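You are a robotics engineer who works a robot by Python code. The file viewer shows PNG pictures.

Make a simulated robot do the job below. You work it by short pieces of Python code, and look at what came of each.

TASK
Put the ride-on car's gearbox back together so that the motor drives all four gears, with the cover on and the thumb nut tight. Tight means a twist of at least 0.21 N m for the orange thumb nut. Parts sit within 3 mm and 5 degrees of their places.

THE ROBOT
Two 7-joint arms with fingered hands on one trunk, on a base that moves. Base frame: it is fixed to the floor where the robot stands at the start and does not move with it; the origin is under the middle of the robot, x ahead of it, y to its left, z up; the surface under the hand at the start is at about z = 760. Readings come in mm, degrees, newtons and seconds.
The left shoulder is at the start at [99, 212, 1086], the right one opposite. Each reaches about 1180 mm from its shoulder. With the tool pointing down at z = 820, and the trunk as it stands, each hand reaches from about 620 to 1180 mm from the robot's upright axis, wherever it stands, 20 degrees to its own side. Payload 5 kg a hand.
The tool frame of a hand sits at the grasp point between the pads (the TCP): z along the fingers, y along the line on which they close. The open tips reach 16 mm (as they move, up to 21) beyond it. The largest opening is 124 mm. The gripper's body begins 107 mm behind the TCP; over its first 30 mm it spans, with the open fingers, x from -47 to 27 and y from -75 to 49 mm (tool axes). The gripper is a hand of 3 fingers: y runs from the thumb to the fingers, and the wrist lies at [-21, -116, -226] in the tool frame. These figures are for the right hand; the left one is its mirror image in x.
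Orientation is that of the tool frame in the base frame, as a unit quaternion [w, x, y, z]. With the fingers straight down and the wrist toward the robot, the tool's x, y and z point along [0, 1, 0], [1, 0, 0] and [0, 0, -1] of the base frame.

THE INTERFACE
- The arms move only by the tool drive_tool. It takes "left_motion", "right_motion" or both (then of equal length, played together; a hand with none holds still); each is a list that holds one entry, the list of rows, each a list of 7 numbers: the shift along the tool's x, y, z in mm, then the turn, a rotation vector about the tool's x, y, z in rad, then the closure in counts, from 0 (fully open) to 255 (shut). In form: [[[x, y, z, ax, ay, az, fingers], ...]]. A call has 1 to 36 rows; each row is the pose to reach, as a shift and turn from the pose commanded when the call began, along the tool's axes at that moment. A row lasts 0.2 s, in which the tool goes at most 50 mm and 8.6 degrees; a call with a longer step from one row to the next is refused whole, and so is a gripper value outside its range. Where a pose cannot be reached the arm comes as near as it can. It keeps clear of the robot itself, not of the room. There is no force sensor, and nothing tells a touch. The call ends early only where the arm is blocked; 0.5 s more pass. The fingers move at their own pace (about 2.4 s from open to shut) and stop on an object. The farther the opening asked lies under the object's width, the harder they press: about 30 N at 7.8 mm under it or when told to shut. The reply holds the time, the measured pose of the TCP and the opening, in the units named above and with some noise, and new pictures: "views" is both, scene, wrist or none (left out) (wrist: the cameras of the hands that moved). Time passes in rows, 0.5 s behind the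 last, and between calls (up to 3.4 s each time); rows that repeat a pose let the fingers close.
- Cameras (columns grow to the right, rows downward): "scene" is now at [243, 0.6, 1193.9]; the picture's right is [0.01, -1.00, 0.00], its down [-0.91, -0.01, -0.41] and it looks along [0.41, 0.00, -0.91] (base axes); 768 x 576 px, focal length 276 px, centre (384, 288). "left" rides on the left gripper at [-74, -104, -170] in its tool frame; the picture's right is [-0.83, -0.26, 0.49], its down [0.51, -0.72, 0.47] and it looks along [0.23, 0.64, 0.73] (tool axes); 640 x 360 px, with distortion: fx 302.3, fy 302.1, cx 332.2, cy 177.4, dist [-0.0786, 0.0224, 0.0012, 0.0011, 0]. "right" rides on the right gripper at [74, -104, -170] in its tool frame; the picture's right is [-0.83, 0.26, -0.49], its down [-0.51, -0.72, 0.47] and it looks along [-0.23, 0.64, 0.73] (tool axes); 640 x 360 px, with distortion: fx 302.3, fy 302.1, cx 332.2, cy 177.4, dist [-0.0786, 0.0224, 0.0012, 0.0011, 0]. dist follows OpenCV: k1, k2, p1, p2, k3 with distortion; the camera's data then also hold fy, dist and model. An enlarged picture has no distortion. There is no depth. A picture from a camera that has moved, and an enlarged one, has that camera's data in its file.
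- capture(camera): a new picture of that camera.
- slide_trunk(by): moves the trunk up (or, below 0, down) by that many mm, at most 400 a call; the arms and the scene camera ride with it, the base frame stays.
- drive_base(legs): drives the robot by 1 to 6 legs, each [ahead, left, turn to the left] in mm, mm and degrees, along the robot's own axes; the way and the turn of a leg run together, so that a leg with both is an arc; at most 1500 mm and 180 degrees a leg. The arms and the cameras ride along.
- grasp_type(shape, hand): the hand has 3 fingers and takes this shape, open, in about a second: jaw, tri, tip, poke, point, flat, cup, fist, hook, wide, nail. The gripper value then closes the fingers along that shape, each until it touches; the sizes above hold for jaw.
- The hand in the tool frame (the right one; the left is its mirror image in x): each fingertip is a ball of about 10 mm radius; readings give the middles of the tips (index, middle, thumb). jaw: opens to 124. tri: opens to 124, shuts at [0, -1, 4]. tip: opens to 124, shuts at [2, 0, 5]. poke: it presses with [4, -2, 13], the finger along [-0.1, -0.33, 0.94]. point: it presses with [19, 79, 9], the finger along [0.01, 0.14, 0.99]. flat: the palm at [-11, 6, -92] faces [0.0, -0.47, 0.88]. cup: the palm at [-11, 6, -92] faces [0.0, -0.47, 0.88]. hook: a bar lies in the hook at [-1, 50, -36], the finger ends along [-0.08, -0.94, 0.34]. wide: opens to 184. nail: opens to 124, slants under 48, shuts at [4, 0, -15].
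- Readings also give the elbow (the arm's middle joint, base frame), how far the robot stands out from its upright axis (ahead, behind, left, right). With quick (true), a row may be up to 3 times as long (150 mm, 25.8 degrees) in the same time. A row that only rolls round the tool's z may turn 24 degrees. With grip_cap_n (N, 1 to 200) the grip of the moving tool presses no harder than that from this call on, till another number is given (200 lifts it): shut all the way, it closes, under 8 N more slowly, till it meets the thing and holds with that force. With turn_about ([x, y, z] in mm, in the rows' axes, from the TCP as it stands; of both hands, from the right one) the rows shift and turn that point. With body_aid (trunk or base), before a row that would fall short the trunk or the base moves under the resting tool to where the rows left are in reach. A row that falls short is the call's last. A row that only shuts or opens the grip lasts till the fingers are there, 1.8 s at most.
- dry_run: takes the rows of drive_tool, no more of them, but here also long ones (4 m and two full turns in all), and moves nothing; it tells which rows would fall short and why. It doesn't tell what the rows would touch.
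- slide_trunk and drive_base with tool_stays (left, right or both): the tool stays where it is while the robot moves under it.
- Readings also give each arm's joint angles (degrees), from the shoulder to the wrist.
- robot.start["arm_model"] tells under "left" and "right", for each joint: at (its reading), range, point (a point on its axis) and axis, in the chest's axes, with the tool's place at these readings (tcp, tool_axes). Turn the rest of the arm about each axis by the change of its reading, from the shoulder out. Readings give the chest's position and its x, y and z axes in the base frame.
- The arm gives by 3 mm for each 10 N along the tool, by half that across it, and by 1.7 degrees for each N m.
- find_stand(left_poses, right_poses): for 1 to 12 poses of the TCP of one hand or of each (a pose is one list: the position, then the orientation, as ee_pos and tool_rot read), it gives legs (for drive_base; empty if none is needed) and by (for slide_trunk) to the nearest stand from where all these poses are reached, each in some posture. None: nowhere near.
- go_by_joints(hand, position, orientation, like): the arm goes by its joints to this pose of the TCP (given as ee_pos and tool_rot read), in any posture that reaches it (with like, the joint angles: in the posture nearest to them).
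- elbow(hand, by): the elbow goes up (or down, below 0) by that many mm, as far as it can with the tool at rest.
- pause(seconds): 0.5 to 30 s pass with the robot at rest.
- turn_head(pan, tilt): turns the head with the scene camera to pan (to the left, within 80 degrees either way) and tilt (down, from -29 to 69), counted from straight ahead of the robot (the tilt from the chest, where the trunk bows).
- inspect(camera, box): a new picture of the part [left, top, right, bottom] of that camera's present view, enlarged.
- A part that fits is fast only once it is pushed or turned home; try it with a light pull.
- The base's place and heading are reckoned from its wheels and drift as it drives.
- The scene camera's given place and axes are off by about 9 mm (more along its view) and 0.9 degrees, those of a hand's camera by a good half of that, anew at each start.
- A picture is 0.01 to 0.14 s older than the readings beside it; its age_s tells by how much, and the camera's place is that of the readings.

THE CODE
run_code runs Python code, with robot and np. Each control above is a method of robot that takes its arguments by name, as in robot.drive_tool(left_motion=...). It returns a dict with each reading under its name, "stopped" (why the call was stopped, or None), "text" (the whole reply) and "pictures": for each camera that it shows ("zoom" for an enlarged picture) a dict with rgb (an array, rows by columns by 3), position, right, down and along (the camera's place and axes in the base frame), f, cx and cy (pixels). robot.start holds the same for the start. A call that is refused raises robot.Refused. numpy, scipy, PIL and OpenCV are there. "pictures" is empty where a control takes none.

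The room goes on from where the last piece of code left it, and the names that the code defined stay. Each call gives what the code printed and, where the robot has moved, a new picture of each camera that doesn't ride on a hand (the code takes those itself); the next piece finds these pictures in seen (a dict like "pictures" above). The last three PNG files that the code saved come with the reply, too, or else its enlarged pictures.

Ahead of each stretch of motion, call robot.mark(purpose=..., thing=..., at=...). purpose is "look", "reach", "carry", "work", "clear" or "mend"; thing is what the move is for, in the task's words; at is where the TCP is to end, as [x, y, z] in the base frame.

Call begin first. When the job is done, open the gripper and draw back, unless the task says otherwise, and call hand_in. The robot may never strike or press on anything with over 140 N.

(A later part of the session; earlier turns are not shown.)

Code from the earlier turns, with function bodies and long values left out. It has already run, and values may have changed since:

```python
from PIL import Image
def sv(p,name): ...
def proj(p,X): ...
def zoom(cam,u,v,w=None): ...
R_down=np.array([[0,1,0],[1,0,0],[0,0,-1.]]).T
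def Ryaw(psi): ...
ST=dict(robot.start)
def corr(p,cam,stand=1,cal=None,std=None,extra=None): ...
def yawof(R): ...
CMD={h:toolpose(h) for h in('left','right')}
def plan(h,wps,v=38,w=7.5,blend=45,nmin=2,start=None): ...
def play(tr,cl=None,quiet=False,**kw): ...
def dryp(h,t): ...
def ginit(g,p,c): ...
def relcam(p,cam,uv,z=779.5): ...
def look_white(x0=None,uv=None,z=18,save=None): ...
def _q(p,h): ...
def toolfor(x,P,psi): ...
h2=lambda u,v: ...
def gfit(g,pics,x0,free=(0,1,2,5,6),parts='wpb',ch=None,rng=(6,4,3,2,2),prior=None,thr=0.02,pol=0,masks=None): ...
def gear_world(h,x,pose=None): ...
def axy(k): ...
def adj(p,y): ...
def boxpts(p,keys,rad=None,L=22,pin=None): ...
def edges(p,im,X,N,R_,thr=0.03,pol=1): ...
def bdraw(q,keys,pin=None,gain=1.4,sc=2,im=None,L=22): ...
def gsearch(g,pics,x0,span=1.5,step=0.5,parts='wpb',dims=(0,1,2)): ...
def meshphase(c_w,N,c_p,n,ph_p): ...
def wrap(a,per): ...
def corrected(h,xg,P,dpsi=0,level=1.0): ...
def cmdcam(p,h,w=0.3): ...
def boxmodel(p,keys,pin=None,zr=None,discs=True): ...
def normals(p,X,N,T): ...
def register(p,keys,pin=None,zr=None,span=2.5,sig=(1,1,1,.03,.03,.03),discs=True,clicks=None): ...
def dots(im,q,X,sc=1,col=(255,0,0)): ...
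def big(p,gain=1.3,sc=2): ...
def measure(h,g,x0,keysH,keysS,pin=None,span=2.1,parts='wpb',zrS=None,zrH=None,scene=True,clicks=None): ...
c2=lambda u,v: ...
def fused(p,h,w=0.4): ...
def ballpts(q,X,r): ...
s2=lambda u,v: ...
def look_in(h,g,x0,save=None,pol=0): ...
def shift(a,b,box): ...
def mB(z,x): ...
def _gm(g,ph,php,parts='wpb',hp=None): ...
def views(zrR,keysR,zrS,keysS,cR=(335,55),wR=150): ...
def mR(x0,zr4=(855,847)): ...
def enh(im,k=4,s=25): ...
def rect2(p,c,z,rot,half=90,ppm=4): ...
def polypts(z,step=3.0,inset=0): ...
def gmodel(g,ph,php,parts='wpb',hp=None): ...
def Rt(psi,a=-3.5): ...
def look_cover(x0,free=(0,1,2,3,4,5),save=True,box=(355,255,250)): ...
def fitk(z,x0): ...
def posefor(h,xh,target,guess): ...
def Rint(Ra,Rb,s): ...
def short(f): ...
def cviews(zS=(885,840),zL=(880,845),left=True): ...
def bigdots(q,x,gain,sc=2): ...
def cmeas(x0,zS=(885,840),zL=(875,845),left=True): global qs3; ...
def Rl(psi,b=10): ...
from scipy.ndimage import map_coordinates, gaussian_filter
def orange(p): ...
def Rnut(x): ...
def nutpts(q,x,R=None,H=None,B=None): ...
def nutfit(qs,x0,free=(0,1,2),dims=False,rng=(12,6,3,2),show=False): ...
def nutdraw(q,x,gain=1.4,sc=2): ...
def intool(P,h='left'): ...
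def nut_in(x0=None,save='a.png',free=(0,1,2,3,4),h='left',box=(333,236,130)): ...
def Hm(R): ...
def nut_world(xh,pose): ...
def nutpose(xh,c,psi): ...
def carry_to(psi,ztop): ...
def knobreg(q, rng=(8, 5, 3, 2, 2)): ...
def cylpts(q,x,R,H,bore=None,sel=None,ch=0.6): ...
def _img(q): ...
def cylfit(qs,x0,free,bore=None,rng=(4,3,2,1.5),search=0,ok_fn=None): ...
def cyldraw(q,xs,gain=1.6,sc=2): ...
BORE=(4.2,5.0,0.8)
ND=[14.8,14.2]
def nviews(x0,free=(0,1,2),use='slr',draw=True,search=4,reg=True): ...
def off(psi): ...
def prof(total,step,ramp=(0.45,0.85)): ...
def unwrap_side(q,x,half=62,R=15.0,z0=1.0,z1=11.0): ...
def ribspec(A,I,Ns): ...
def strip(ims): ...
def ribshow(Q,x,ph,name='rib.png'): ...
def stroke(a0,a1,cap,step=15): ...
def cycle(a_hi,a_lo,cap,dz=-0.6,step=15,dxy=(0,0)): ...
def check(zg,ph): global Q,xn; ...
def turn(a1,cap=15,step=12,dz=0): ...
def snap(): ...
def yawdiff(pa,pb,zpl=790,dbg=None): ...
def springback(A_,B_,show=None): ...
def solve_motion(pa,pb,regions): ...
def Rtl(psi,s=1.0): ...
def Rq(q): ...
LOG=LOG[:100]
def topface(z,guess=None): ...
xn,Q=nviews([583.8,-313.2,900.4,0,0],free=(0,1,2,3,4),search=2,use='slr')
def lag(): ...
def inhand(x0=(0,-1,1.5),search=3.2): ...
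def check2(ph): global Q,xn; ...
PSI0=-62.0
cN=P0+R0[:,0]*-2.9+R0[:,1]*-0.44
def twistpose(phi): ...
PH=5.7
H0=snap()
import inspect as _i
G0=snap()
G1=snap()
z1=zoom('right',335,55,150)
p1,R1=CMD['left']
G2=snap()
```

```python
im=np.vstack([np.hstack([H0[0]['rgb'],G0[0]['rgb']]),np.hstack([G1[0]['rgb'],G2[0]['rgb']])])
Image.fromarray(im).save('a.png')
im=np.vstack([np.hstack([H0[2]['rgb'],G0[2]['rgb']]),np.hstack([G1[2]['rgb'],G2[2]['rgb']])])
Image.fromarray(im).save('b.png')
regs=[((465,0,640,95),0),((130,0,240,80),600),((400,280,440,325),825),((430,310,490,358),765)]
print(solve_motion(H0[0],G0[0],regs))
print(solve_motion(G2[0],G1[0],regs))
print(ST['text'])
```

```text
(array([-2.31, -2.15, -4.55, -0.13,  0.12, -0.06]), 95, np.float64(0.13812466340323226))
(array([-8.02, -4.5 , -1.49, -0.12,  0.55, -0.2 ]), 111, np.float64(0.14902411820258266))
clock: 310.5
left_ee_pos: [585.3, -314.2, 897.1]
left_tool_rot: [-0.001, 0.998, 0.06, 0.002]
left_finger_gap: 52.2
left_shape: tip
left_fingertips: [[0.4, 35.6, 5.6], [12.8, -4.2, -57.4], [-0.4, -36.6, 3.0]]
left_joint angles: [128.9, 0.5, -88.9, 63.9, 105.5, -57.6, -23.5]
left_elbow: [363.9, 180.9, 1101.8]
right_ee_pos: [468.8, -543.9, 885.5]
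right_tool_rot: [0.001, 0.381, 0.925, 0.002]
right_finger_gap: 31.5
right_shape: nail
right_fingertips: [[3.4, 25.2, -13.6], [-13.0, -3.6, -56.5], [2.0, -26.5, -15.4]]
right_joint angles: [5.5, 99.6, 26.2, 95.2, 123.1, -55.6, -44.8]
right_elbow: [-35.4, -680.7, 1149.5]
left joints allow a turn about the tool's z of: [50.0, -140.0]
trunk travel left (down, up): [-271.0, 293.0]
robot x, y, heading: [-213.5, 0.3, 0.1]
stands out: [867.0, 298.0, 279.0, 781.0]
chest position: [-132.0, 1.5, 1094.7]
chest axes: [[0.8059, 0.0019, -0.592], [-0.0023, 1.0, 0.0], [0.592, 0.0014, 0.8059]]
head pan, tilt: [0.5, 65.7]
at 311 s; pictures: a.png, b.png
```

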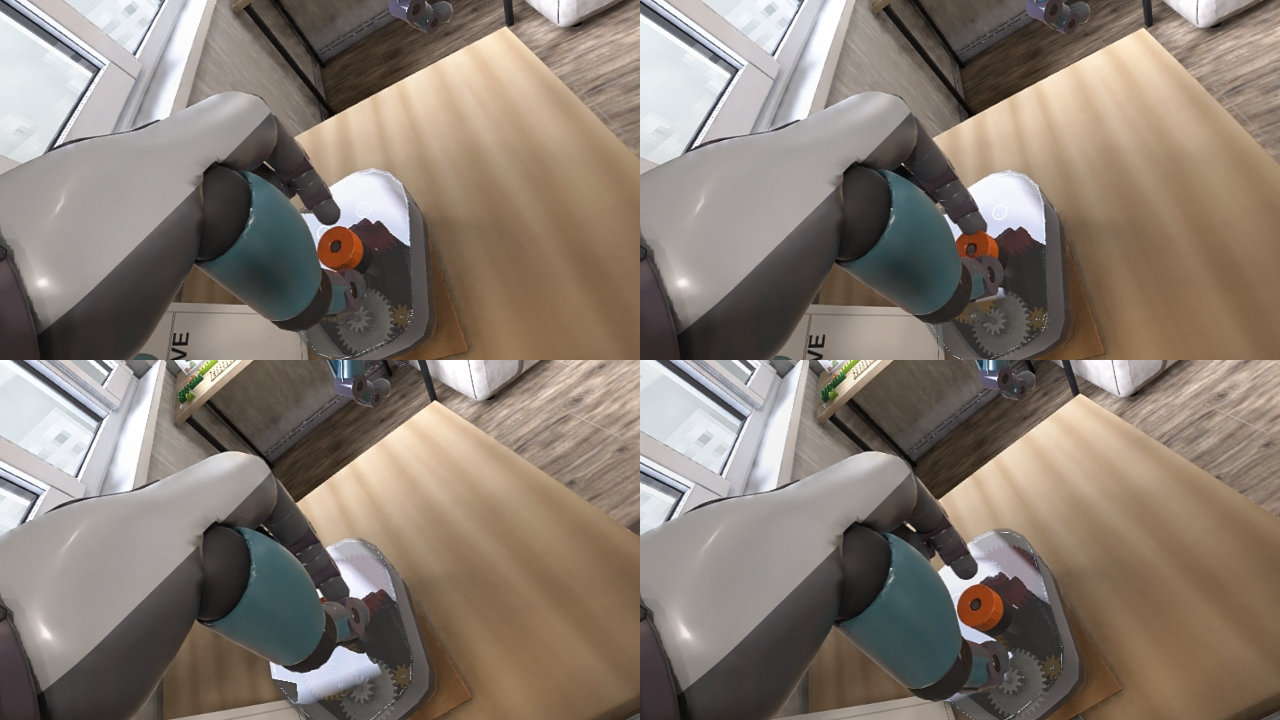

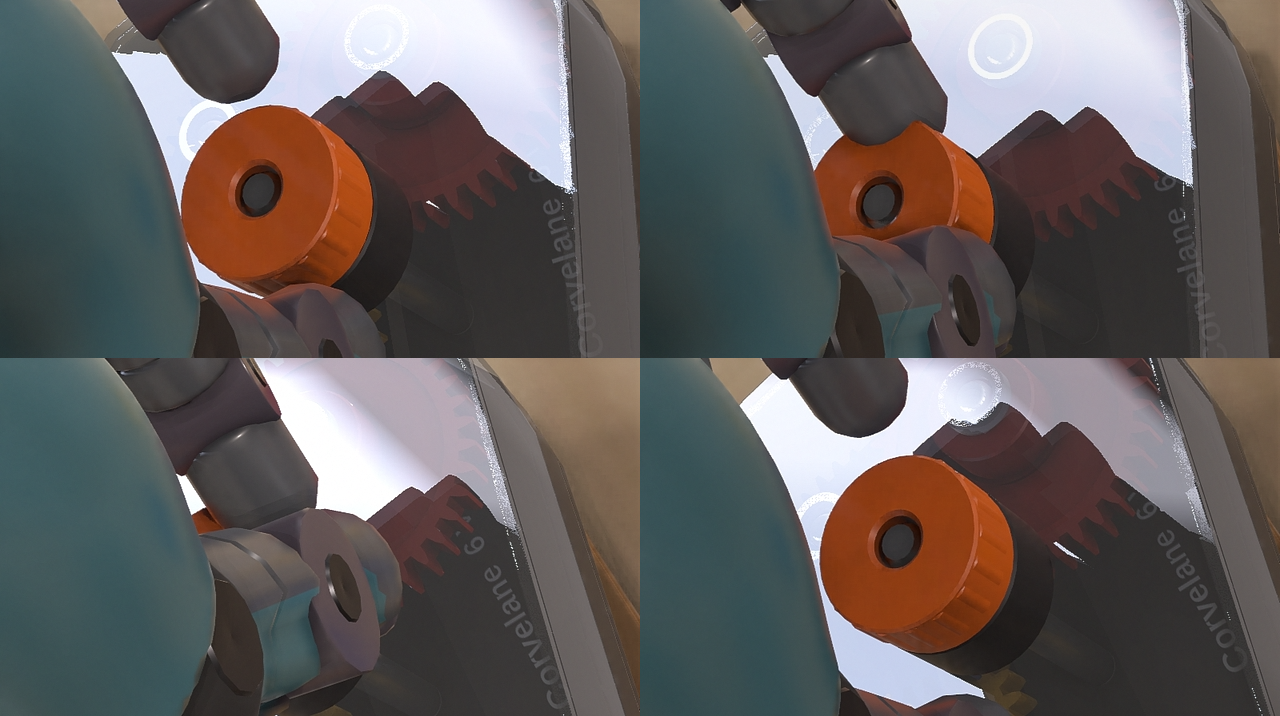

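```python
print(cN,PSI0)
c0=np.array([583.85,-313.25,900.25])
for L in LOG[-26:]:
    h,p,R=L[:3]
    print(h,p,'yaw %.2f'%yawof(R),'nut in hand',np.round(R.T@(c0-p),2))
```

```text
[ 586.19 -313.42  898.5 ] -62.0
left [0. 0. 0.] yaw 90.00 nut in hand [ 583.85 -313.25  900.25]
left [ 584.1 -312.1  900.6] yaw -106.05 nut in hand [0.1  1.16 0.38]
left [ 585.3 -312.4  901.2] yaw -118.92 nut in hand [-0.8   1.42  1.04]
left [ 581.1 -307.7  904.1] yaw -129.49 nut in hand [5.86 2.46 3.57]
left [ 585.  -310.7  898.2] yaw -46.46 nut in hand [-2.59  1.06 -2.05]
left [ 585.5 -309.6  899.8] yaw -61.40 nut in hand [-3.2   2.41 -0.45]
left [ 589.2 -310.1  900.4] yaw -76.22 nut in hand [-5.95  1.78  0.14]
left [ 587.  -308.6  900.6] yaw -91.56 nut in hand [-2.99  4.72  0.67]
left [ 583.9 -312.   897. ] yaw -91.91 nut in hand [-0.19  1.34 -3.21]
left [ 583.2 -310.8  909.5] yaw -67.74 nut in hand [-0.32  2.48  9.26]
left [ 581.8 -313.1  897.3] yaw -67.74 nut in hand [ 1.84  0.93 -2.95]
left [ 584.7 -311.7  899.5] yaw -67.74 nut in hand [-1.37  1.12 -0.74]
left [ 585.7 -311.6  899.7] yaw -77.48 nut in hand [-2.16  1.21 -0.56]
left [ 587.2 -309.9  899.8] yaw -82.55 nut in hand [-3.75  2.89 -0.48]
left [ 583.1 -311.7  899.2] yaw -97.68 nut in hand [ 0.95  1.44 -1.05]
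left [ 588.5 -311.5  897. ] yaw -61.76 nut in hand [-4.93 -0.65 -3.25]
left [ 596.2 -318.9  897.7] yaw -79.68 nut in hand [-11.12  -7.74  -2.71]
left [ 586.5 -312.8  922. ] yaw -62.12 nut in hand [-2.6  -0.85 21.74]
left [ 584.1 -311.5  899.1] yaw -24.91 nut in hand [-1.69  0.51 -1.15]
left [ 585.8 -311.6  896.8] yaw -74.71 nut in hand [-2.31  1.09 -3.45]
left [ 583.5 -311.6  911.1] yaw -69.15 nut in hand [-0.25  1.62 10.86]
left [ 583.5 -311.9  899.7] yaw -69.15 nut in hand [-0.15  1.39 -0.54]
left [ 583.8 -313.3  897.4] yaw -69.15 nut in hand [ 0.06 -0.02 -2.85]
left [ 581.8 -315.   898.3] yaw -69.15 nut in hand [ 2.53 -0.9  -1.96]
left [ 576.2 -318.2  900.6] yaw -83.12 nut in hand [ 8.19 -4.    0.31]
left [ 585.3 -314.2  897.1] yaw -83.12 nut in hand [-1.31 -1.12 -3.15]
at 311 s; pictures: none, as the robot has not moved
```

```python
import cv2
p1,R1=CMD['left']
c0=np.array([583.85,-313.25,900.25])
# nut centre in the commanded frame, from the hand camera
nc=p1+R1[:,0]*(-0.19)+R1[:,1]*(-0.27)+np.array([0,0,2.23])
R2=Ryaw(-70)
p2=nc-R2[:,0]*(-1.3)-R2[:,1]*(-0.7)+np.array([0,0,-0.2])
print(nc,p2)
robot.mark(purpose='mend',thing='orange thumb nut',at=[float(v) for v in p2])
r=play({'left':[((p1+p2)/2,Ryaw(-76.5)),(p2,R2),(p2,R2)]},{'left':[160,172,176]})
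print(lag(),inhand(),inhand())
K0=snap()
Image.fromarray(K0[2]['rgb']).save('a.png')
```

```text
[ 586.14 -313.34  900.83] [ 587.6  -313.55  900.63]
left t 311.7 rows 3 at [ 586.28 -311.92  900.58] err [-1.32  1.63 -0.05] yaw -70.15 tilt [ 0.02 -0.31] gap 38.2 cl 176.0 
   tips [[-0.7, 28.0, 4.6], [12.4, -3.2, -56.9], [0.3, -31.0, 4.3]] q [132.6, 2.2, -93.8, 69.6, 99.4, -51.7, -3.9] chest [-131.5, 1.0, 1091.9]
[-0.31 -0.02 -0.15] (array([-0.64, -1.27, -0.56,  0.  ,  0.  , 14.8 , 14.2 ]), (121, 126, 0.27)) (array([-0.65, -1.28, -0.55,  0.  ,  0.  , 14.8 , 14.2 ]), (120, 126, 0.26))
at 312 s; pictures: scene, a.png
```

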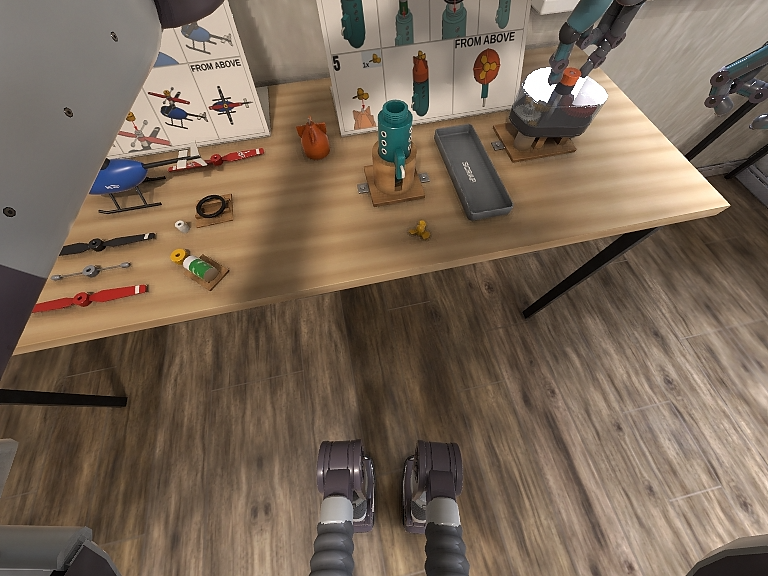

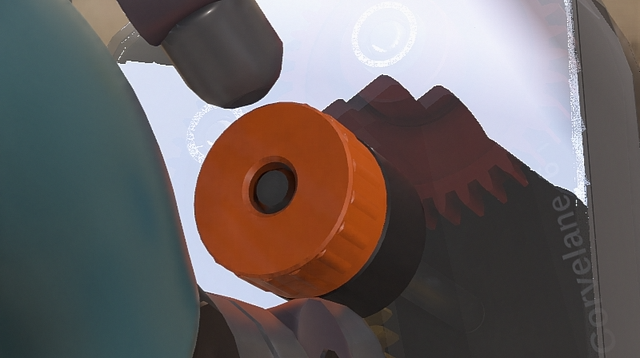

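```python
def borezoom(): return zoom('left',350,243,150)
XK=inhand()[0][:3].copy()   # (y,x,top)
ZK=borezoom();qK=_q(ZK,'left')
uvK=proj(qK,XK[None])[0];JK=np.stack([proj(qK,(XK+np.eye(3)[i])[None])[0]-uvK for i in range(3)],-1)
print(uvK,JK)
def track(Z=None):
    Z=Z or borezoom()
    u,v=np.round(uvK).astype(int)
    f=lambda im: gaussian_filter(im[...,0].astype(np.float32)-im[...,2].astype(np.float32),1).astype(np.float32)
    T=f(ZK['rgb'])[v-30:v+12,u-30:u+32];I=f(Z['rgb'])
    m=cv2.matchTemplate(I[v-90:v+80,u-100:u+100],T,cv2.TM_CCOEFF_NORMED)
    j,i=np.unravel_index(m.argmax(),m.shape);d=np.array([i-70,j-60],float)
    return np.round(XK[:2]+np.linalg.solve(JK[:,:2],d),2),round(float(m.max()),2)
print(track(),track(G0[2]),track(H0[2]),track(G2[2]))
p2,R2=CMD['left']
p3=p2-0.4*R2[:,0]
robot.mark(purpose='work',thing='orange thumb nut',at=[float(v) for v in p3])
r=play({'left':[(p3,R2)]*2},{'left':255},grip_cap_n=18)
print(lag(),track())
K1=snap()
Image.fromarray(K1[2]['rgb']).save('a.png')
```

```text
[268.27 185.41] [[-1.6  -5.07 -2.93]
 [-5.27  2.72 -1.88]]
(array([-0.65, -1.28]), 1.0) (array([-0.05,  5.04]), 1.0) (array([0.09, 1.25]), 1.0) (array([1.32, 1.06]), 0.99)
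left t 313.7 rows 2 at [ 587.47 -313.29  899.07] err [ 0.25  0.4  -1.56] yaw -70.06 tilt [ 0.08 -0.06] gap 27.2 cl 255.0 
   tips [[-2.6, 20.0, 3.3], [13.4, -5.8, -67.3], [-0.2, -23.5, 2.6]] q [132.6, 2.3, -93.8, 69.6, 99.4, -51.7, -3.9] chest [-131.3, 1.0, 1091.9]
[-0.06 -0.08 -0.06] (array([-0.32, -1.38]), 1.0)
at 314 s; pictures: scene, a.png
```

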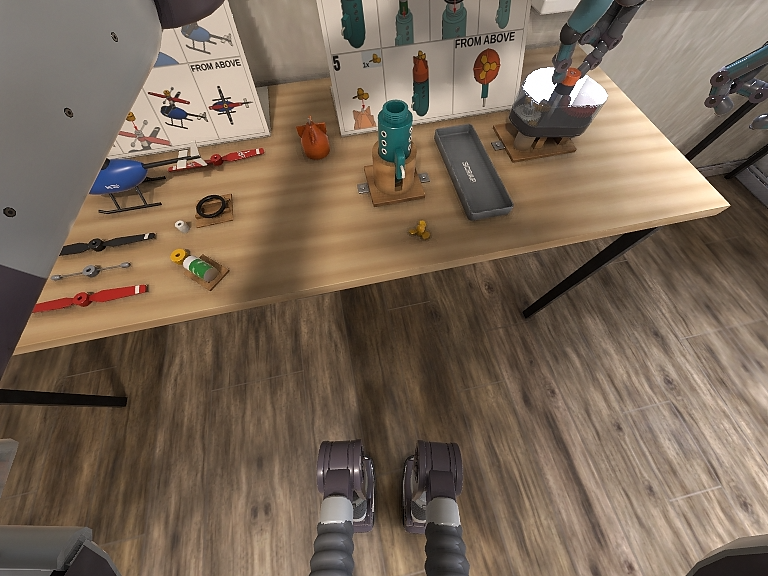

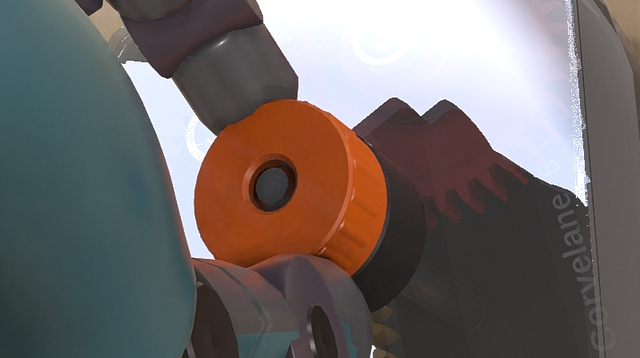

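```python
p3,R2=CMD['left']
NC=p3-1.0*R2[:,0]-0.3*R2[:,1]
def tw(phi,sh):
    R=Ryaw(-70-phi);return (NC+R[:,0]*(1.0+sh)+R[:,1]*0.3,R)
def lagavg(n=6): return np.round(np.mean([lag() for _ in range(n)],0),2)
print('base',lagavg())
r=play({'left':[tw(a,0.19*a) for a in (3,6,9)]},{'left':255},grip_cap_n=23)
print(lagavg(),track())
K2=snap()
Image.fromarray(np.hstack([K1[2]['rgb'],K2[2]['rgb']])).save('a.png')
```

```text
base [-0.06 -0.08 -0.06]
left t 314.8 rows 3 at [ 588.54 -311.17  899.42] err [-0.36  2.36 -1.21] yaw -78.84 tilt [ 0.22 -0.4 ] gap 25.3 cl 255.0 
   tips [[-2.2, 19.9, 5.3], [13.1, -3.5, -71.5], [-3.2, -22.6, 3.0]] q [129.7, 1.3, -90.5, 65.8, 103.9, -55.0, -17.7] chest [-131.3, 1.6, 1097.1]
[-0.4  -0.22  0.16] (array([ 0.39, -2.59]), 1.0)
at 315 s; pictures: scene, a.png
```

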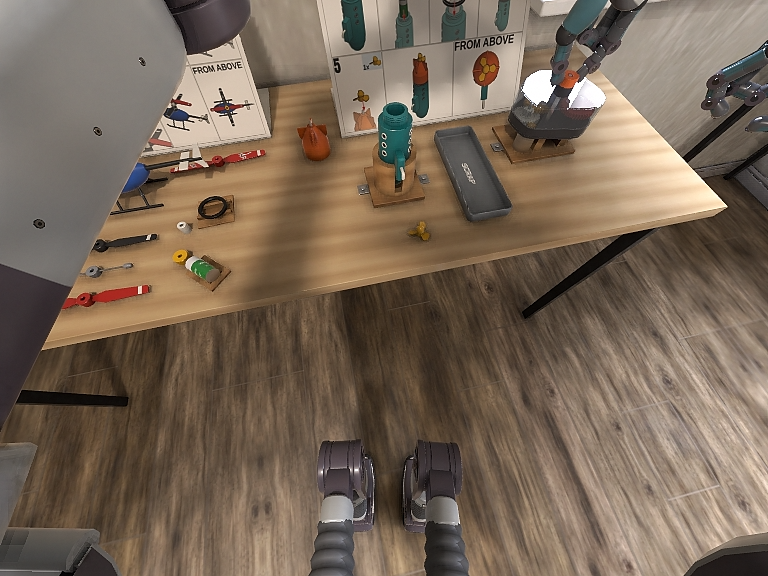

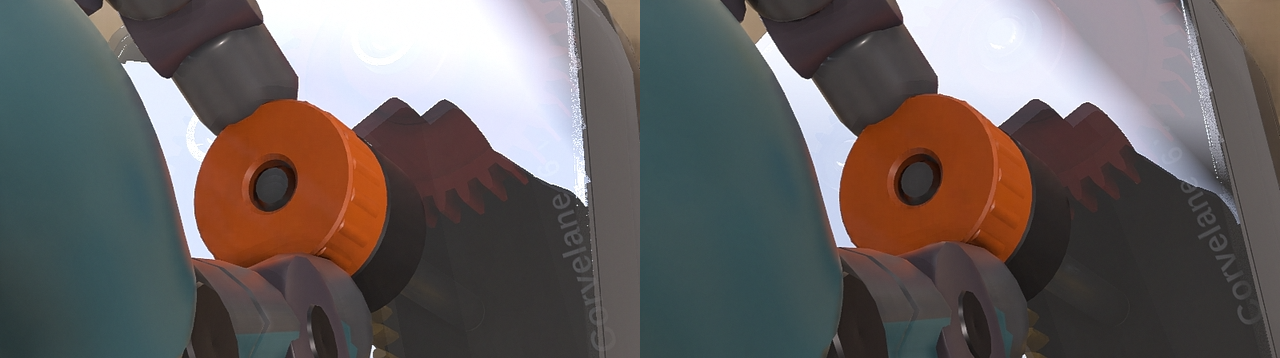

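```python
r=play({'left':[tw(a,1.71+0.22*(a-9)) for a in (12,15,17)]},{'left':255})
print(lagavg(),track())
K3=snap()
check2(PH+2)
Image.fromarray(np.hstack([K2[2]['rgb'],K3[2]['rgb']])).save('a.png')
```

```text
left t 315.9 rows 3 at [ 590.65 -311.26  900.  ] err [-0.01  2.55 -0.63] yaw -86.35 tilt [ 0.2  -0.04] gap 25.2 cl 255.0 
   tips [[-2.1, 20.6, 5.3], [13.1, -3.5, -71.5], [-5.1, -22.4, 2.9]] q [128.0, -0.2, -87.4, 61.6, 107.1, -59.5, -28.8] chest [-131.5, 1.5, 1097.1]
[-0.04 -0.2   0.65] (array([ 0.84, -3.91]), 0.99)
s offset [-0.08 -0.07  0.  ] (79, 84, 0.32)
l offset [-4.66  0.84  0.  ] (99, 110, 0.32)
at 316 s; pictures: scene, rib.png, nl.png, a.png
```

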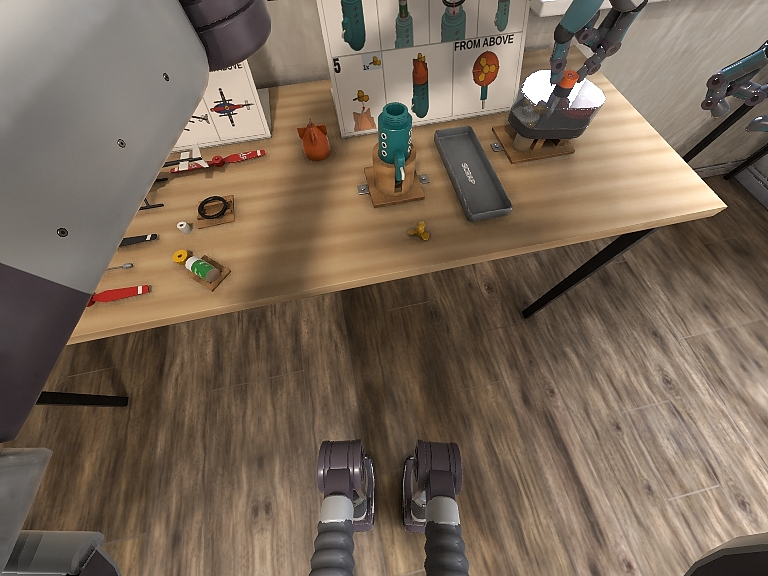

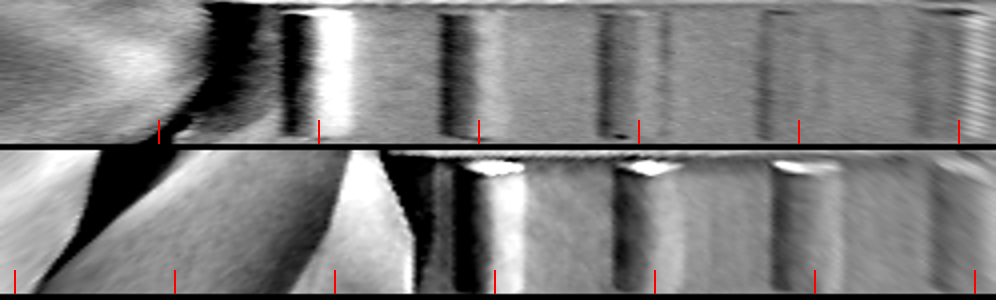

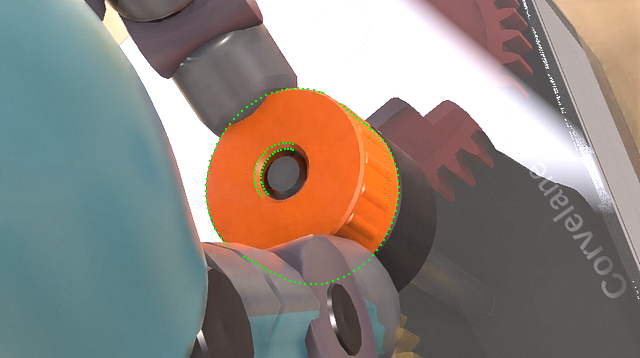

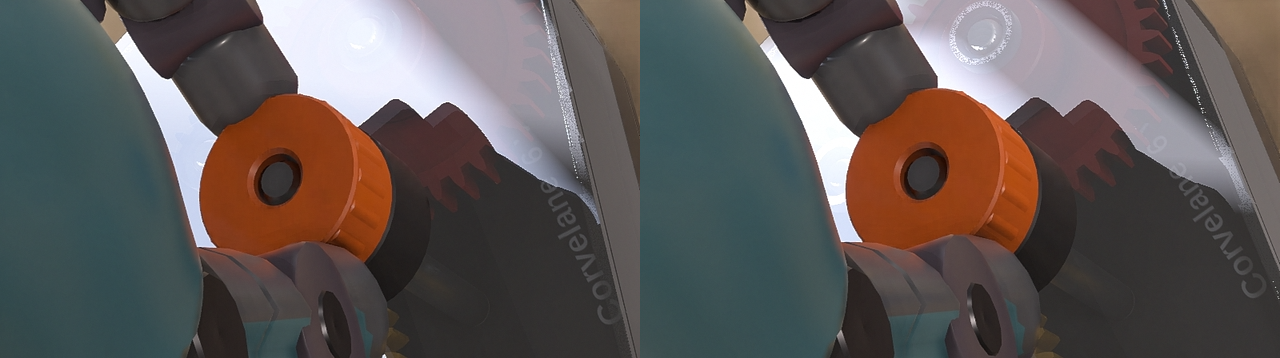

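```python
print(inhand((0,-4,0.5),search=2))
def tw2(a):
    p,R=tw(a,3.47+0.22*(a-17));return (p+np.array([0,0,0.14*(a-17)]),R)
r=play({'left':[tw2(a) for a in (19.5,22)]},{'left':255})
print(lagavg(),track(),inhand((0,-4.5,0.5),search=2))
K4=snap()
check2(PH+2)
Image.fromarray(np.hstack([K3[2]['rgb'],K4[2]['rgb']])).save('a.png')
```

```text
(array([ 0.64, -4.05, -0.44,  0.  ,  0.  , 14.8 , 14.2 ]), (97, 103, 0.29))
left t 316.8 rows 2 at [ 594.91 -314.75  900.34] err [ 3.17 -0.51 -0.99] yaw -91.68 tilt [ 0.39 -0.33] gap 21.3 cl 255.0 
   tips [[-4.8, 16.9, 5.0], [13.1, -3.5, -71.5], [8.3, -14.9, 0.8]] q [126.9, -1.7, -85.3, 57.9, 109.1, -62.8, -36.7] chest [-130.5, 0.7, 1097.1]
[-0.33 -0.39  0.32] (array([-1.61, -8.66]), 0.99) (array([-2.12, -7.57,  0.38,  0.  ,  0.  , 14.8 , 14.2 ]), (30, 44, 0.49))
s offset [-0.28 -0.18  0.  ] (82, 93, 0.28)
l offset [-1.46  0.51  0.  ] (70, 87, 0.52)
at 317 s; pictures: scene, rib.png, nl.png, a.png
```

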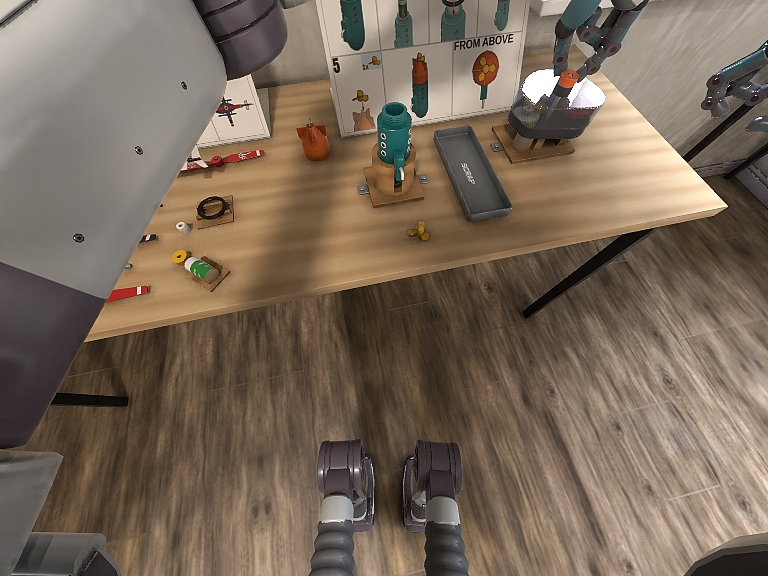

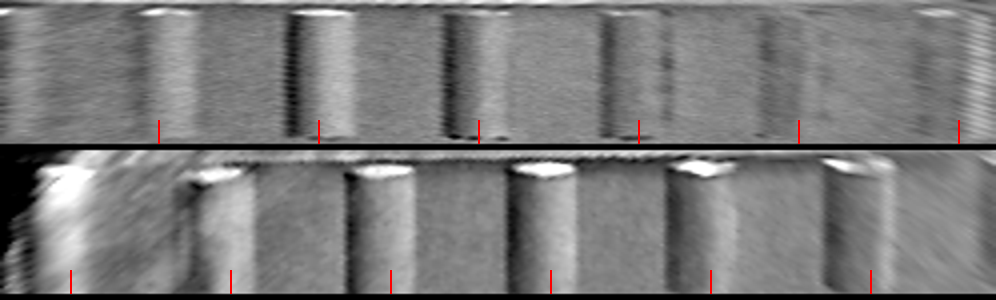

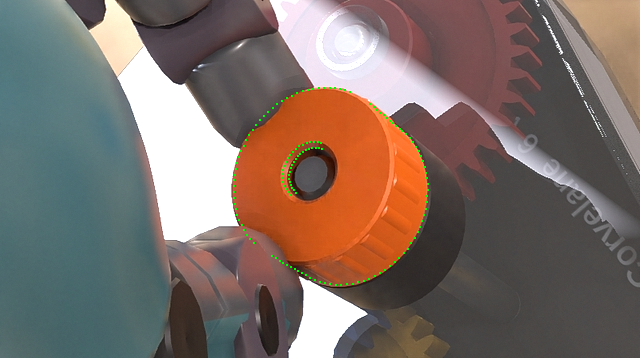

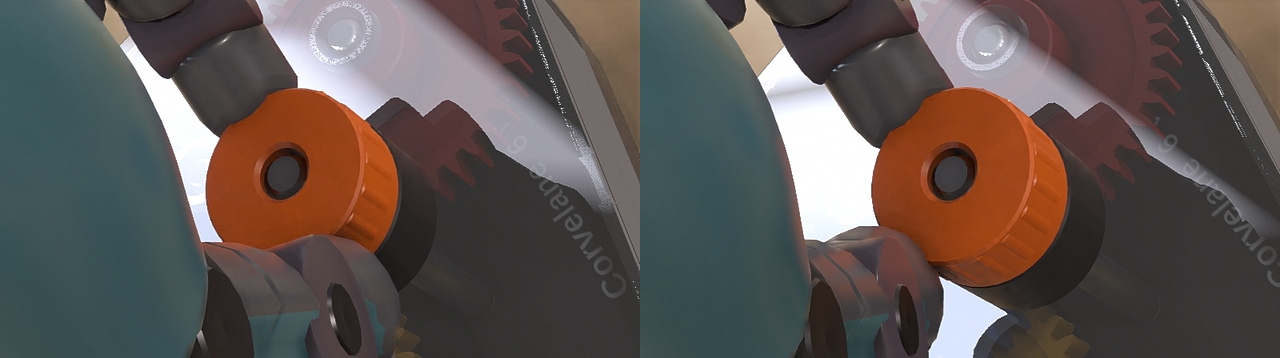

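```python
def top_img(Z,x,psi,S=14,n=220):
    q=_q(Z,'left')
    # hand frame used by _q has the tool at yaw 0; turn the grid so that it is fixed in the world
    g=(np.arange(-n,n)+.5)/S;U,V=np.meshgrid(g,-g)
    Rr=R_down@Ryaw(psi).T
    P=np.stack([U.ravel(),V.ravel(),0*U.ravel()],1)@Rr.T+x[:3]
    uv=proj(q,P);im=Z['rgb'].astype(float)
    I=map_coordinates(im[...,0]+im[...,1],[uv[:,1],uv[:,0]],order=1).reshape(U.shape)
    m=(np.hypot(U,V)<13)&(np.hypot(U,V)>6.3)
    H=gaussian_filter(I,3)-gaussian_filter(I*m,25)/np.maximum(gaussian_filter(m*1.,25),1e-3)
    return np.clip(128+H*25,0,255).astype(np.uint8)
out=[]
for Sn,psi,x0 in ((K0,-70,(-.6,-1.3,-.5)),(K3,-86.4,(.6,-4,-.4)),(K4,-91.7,(-1.9,-8.2,0))):
    x,i_=cylfit([_q(Sn[2],'left')],list(x0)+[0,0]+ND,(0,1,2),BORE,search=1.2);print(x,i_)
    out.append(top_img(Sn[2],x,psi))
Image.fromarray(np.hstack(out)).save('a.png')
```

```text
[-0.61 -1.25 -0.58  0.    0.   14.8  14.2 ] (122, 128, 0.26)
[ 0.58 -4.07 -0.32  0.    0.   14.8  14.2 ] (98, 108, 0.28)
[-2.18 -8.85  0.17  0.    0.   14.8  14.2 ] (104, 119, 0.27)
at 317 s; pictures: a.png
```

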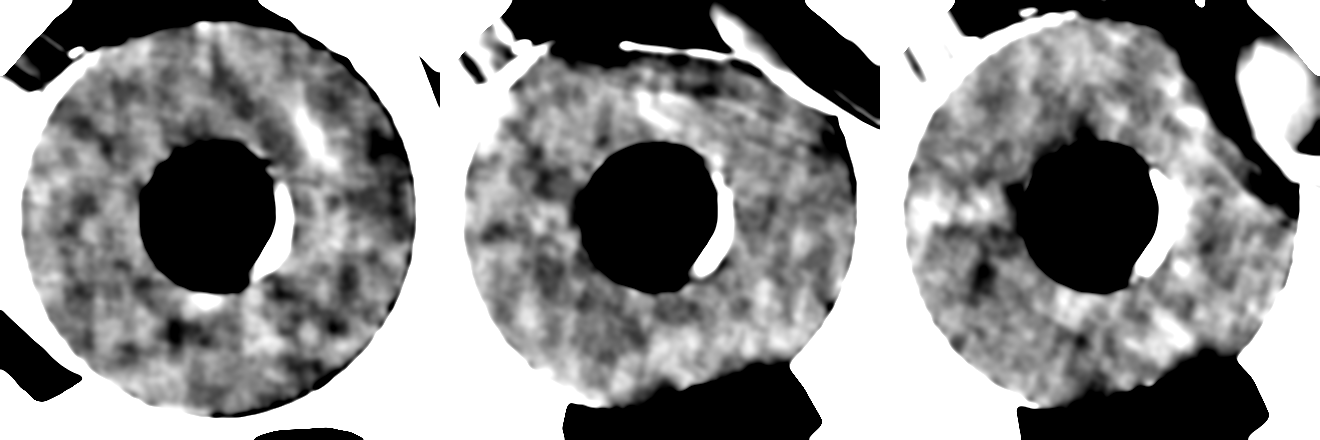

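```python
def rimprof(Z,x,psi,r0=14.5,dr=1.3,dz=-0.3):
    q=_q(Z,'left');Rr=R_down@Ryaw(psi).T
    a=np.radians(np.arange(0,360,0.5));rr=np.arange(r0-dr,r0+dr,0.02)
    P=np.stack([np.outer(np.cos(a),rr).ravel(),np.outer(np.sin(a),rr).ravel(),np.full(len(a)*len(rr),dz)],1)@Rr.T+x[:3]
    uv=proj(q,P);im=Z['rgb'].astype(float)
    I=map_coordinates(im[...,2],[uv[:,1],uv[:,0]],order=3).reshape(len(a),len(rr))
    return I,rr
rows=[];PR={}
for nm,Sn,psi,x0 in (('H0',H0,-69.1,(.25,1.3,-.8)),('G2',G2,-83.1,(-.3,-.2,2.2)),('K0',K0,-70.1,(-.6,-1.3,-.5)),('K3',K3,-86.4,(.6,-4,-.4)),('K4',K4,-91.7,(-2.2,-8.8,0.2))):
    x,i_=cylfit([_q(Sn[2],'left')],list(x0)+[0,0]+ND,(0,1,2),BORE,search=0.8)
    I,rr=rimprof(Sn[2],x,psi)
    rows.append(np.clip(I.T*1.0,0,255));rows.append(np.zeros((4,720)))
    PR[nm]=(I,rr)
Image.fromarray(np.vstack(rows).astype(np.uint8)).resize((1440,670)).save('a.png')
```

```text
at 317 s; pictures: a.png
```

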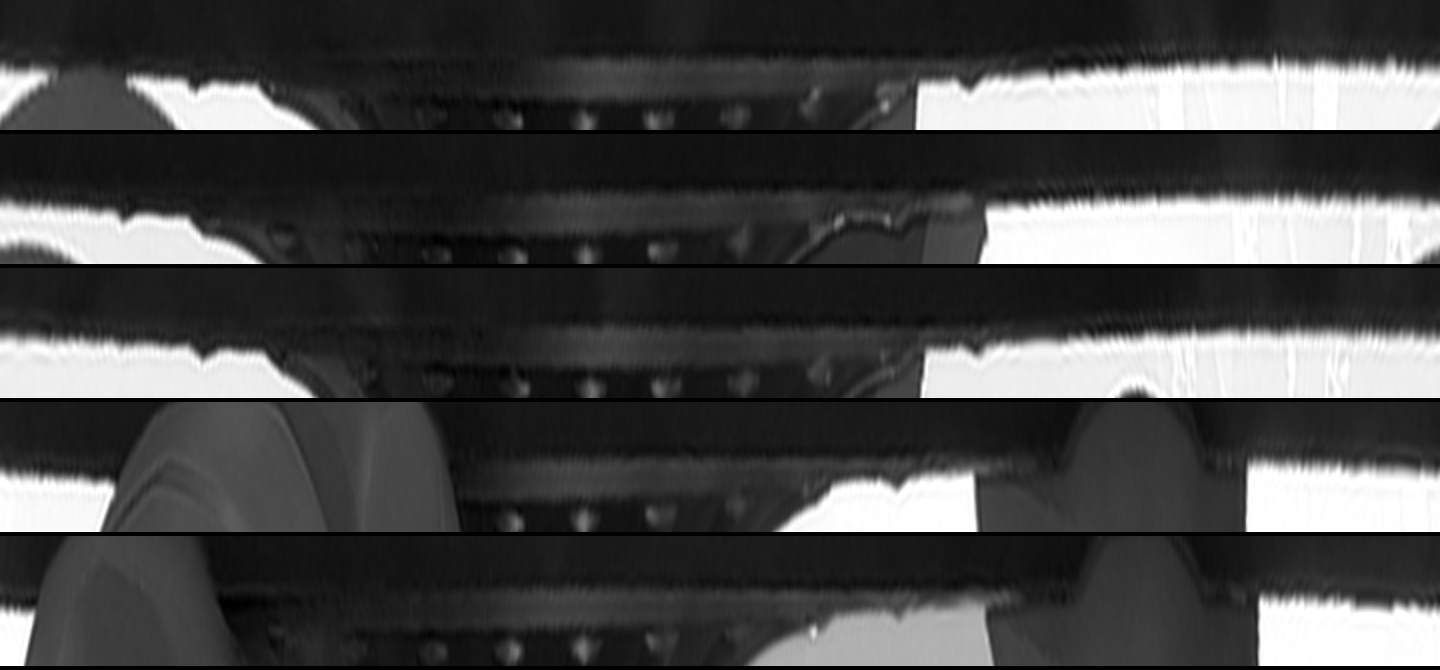

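```python
p,R=CMD['left']
up=np.array([p[0]-2,p[1],965.]);end=np.array([470.,-190.,1010.])
tr=plan('left',[(up,-92),(end,-60)],v=34)
tr=[(p,R)]+tr
print(len(tr),[np.round(t[0]) for t in tr])
print(dryp({'left':tr}) if False else '')
```

```text
11 [array([ 592., -314.,  901.]), array([ 591., -314.,  911.]), array([ 591., -314.,  932.]), array([ 586., -310.,  957.]), array([ 571., -295.,  972.]), array([ 551., -274.,  979.]), array([ 531., -253.,  987.]), array([ 511., -232.,  995.]), array([ 490., -211., 1002.]), array([ 477., -197., 1007.]), array([ 470., -190., 1010.])]

at 317 s; pictures: none, as the robot has not moved
```

```python
ok=dryp('left',tr)
if ok:
    robot.mark(purpose='clear',thing='orange thumb nut',at=[470.,-190.,1010.])
    r=play({'left':tr},{'left':140},grip_cap_n=23)
    z1=zoom('right',335,55,150)
    z2=zoom('scene',560,95,128)
```

```text
dry 11 every row is in reach
left t 320.8 rows 11 at [ 468.7  -191.01 1009.9 ] err [-1.3  -1.01 -0.1 ] yaw -59.96 tilt [0.33 0.11] gap 56.1 cl 140.0 
   tips [[0.2, 36.7, 4.8], [12.6, -3.8, -56.9], [-0.1, -39.3, 3.5]] q [146.0, 20.8, -95.1, 102.1, 93.3, -53.8, 25.3] chest [-130.2, 1.4, 1095.7]
at 321 s; pictures: scene, 1188_zoom.png, 1189_zoom.png
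```

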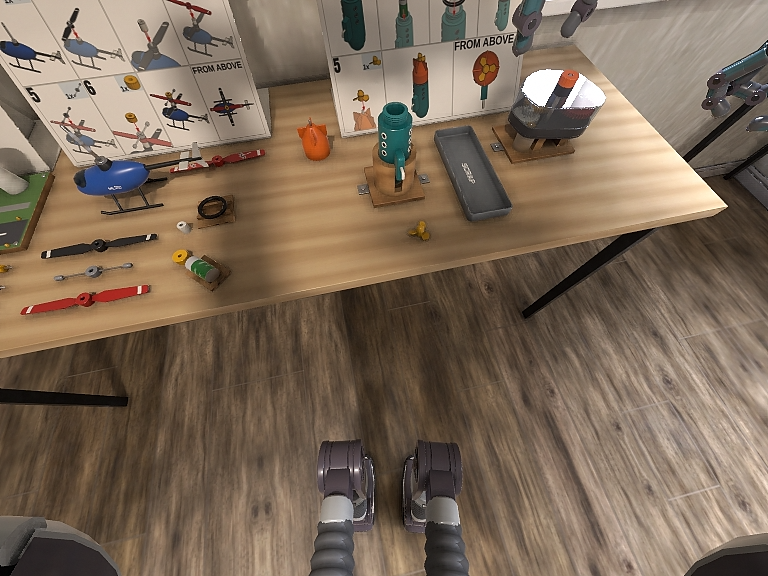

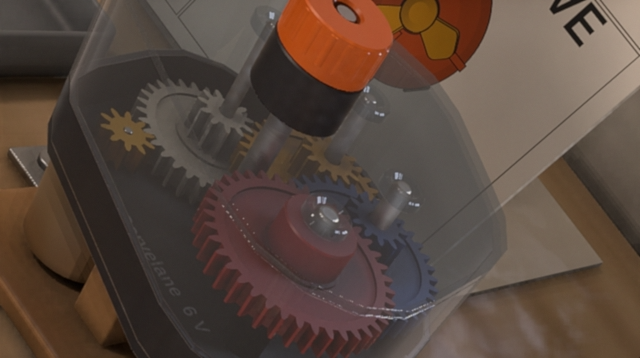

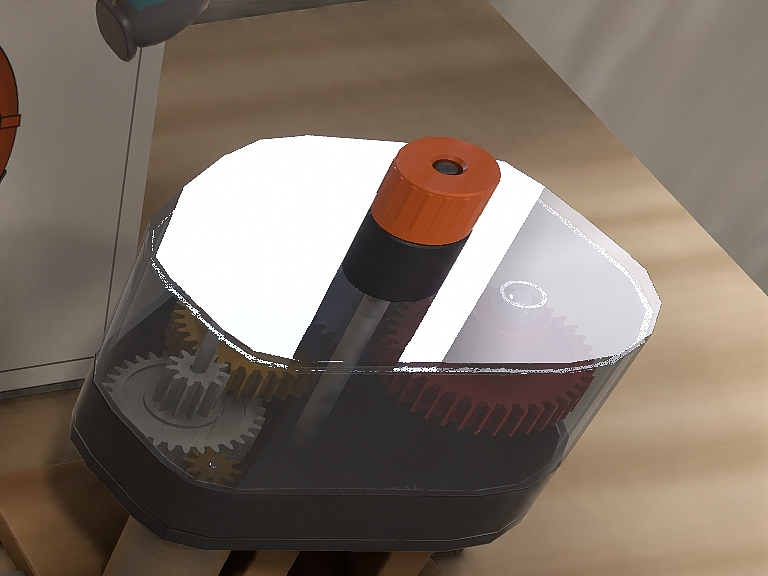

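```python
xn=np.array([583.85,-313.25,900.25,0,0]+ND);Qf={}
for k in ('s','s2'):
    q=corr(zoom('scene',566,80,64),'scene')
    xk,i_=cylfit([q],xn,(0,1),BORE,search=2);d=xn[:3]-xk[:3];q=dict(q);q['position']=q['position']+d;print(d,i_);Qf[k]=q
try:
    ribshow({'s':Qf['s'],'l':Q['l']},xn,PH+2)
except Exception as e: print(e)
st=robot.start['pictures']['scene'];now=robot.capture(camera='scene')['pictures']['scene']
print(st['position'],st['along'],now['position'],now['along'])
# both views laid on the table plane
def tableview(p):
    xs=np.arange(850,250,-1.);ys=np.arange(800,-560,-1.)
    X,Y=np.meshgrid(xs,ys,indexing='ij');P=np.stack([X.ravel(),Y.ravel(),np.full(X.size,760.)],1)
    uv=proj(p,P).astype(np.float32).reshape(X.shape+(2,))
    return cv2.remap(p['rgb'],uv[...,0],uv[...,1],cv2.INTER_LINEAR)
Image.fromarray(np.vstack([tableview(st),tableview(now)])).save('a.png')
```

```text
[-0.01 -0.19  0.  ] (101, 113, 0.38)
[-0.01 -0.19  0.  ] (99, 112, 0.35)
[ 243.     0.6 1193.9] [ 0.41  0.   -0.91] [  28.9    2.1 1191.9] [ 0.41  0.   -0.91]
at 321 s; pictures: rib.png, a.png
```

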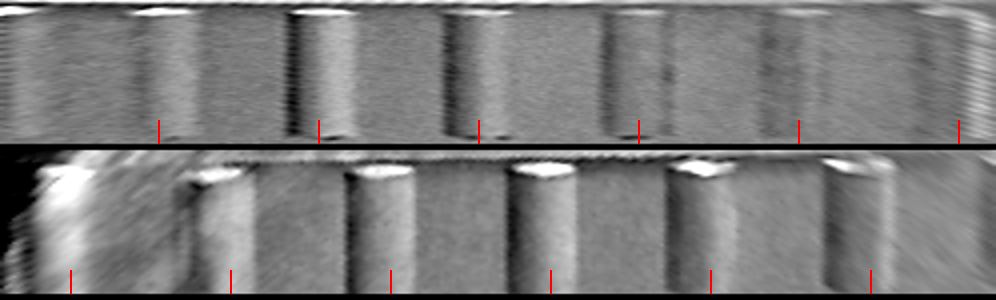

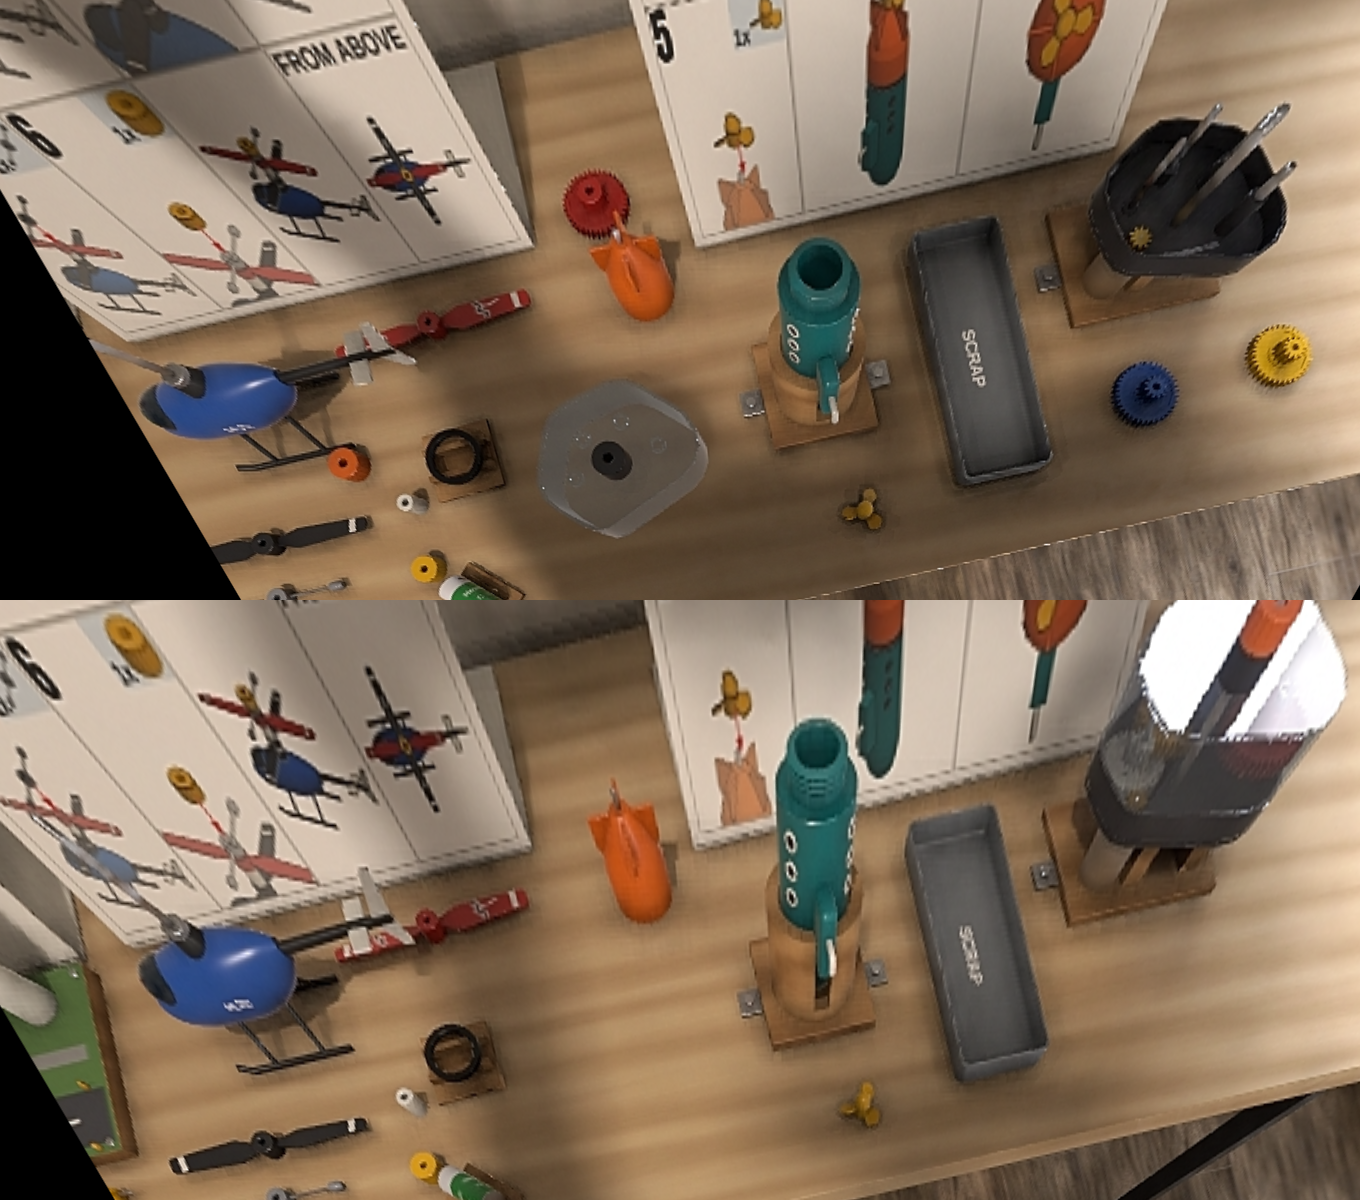

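Request:
hand_in()

```text
Handed in.
```

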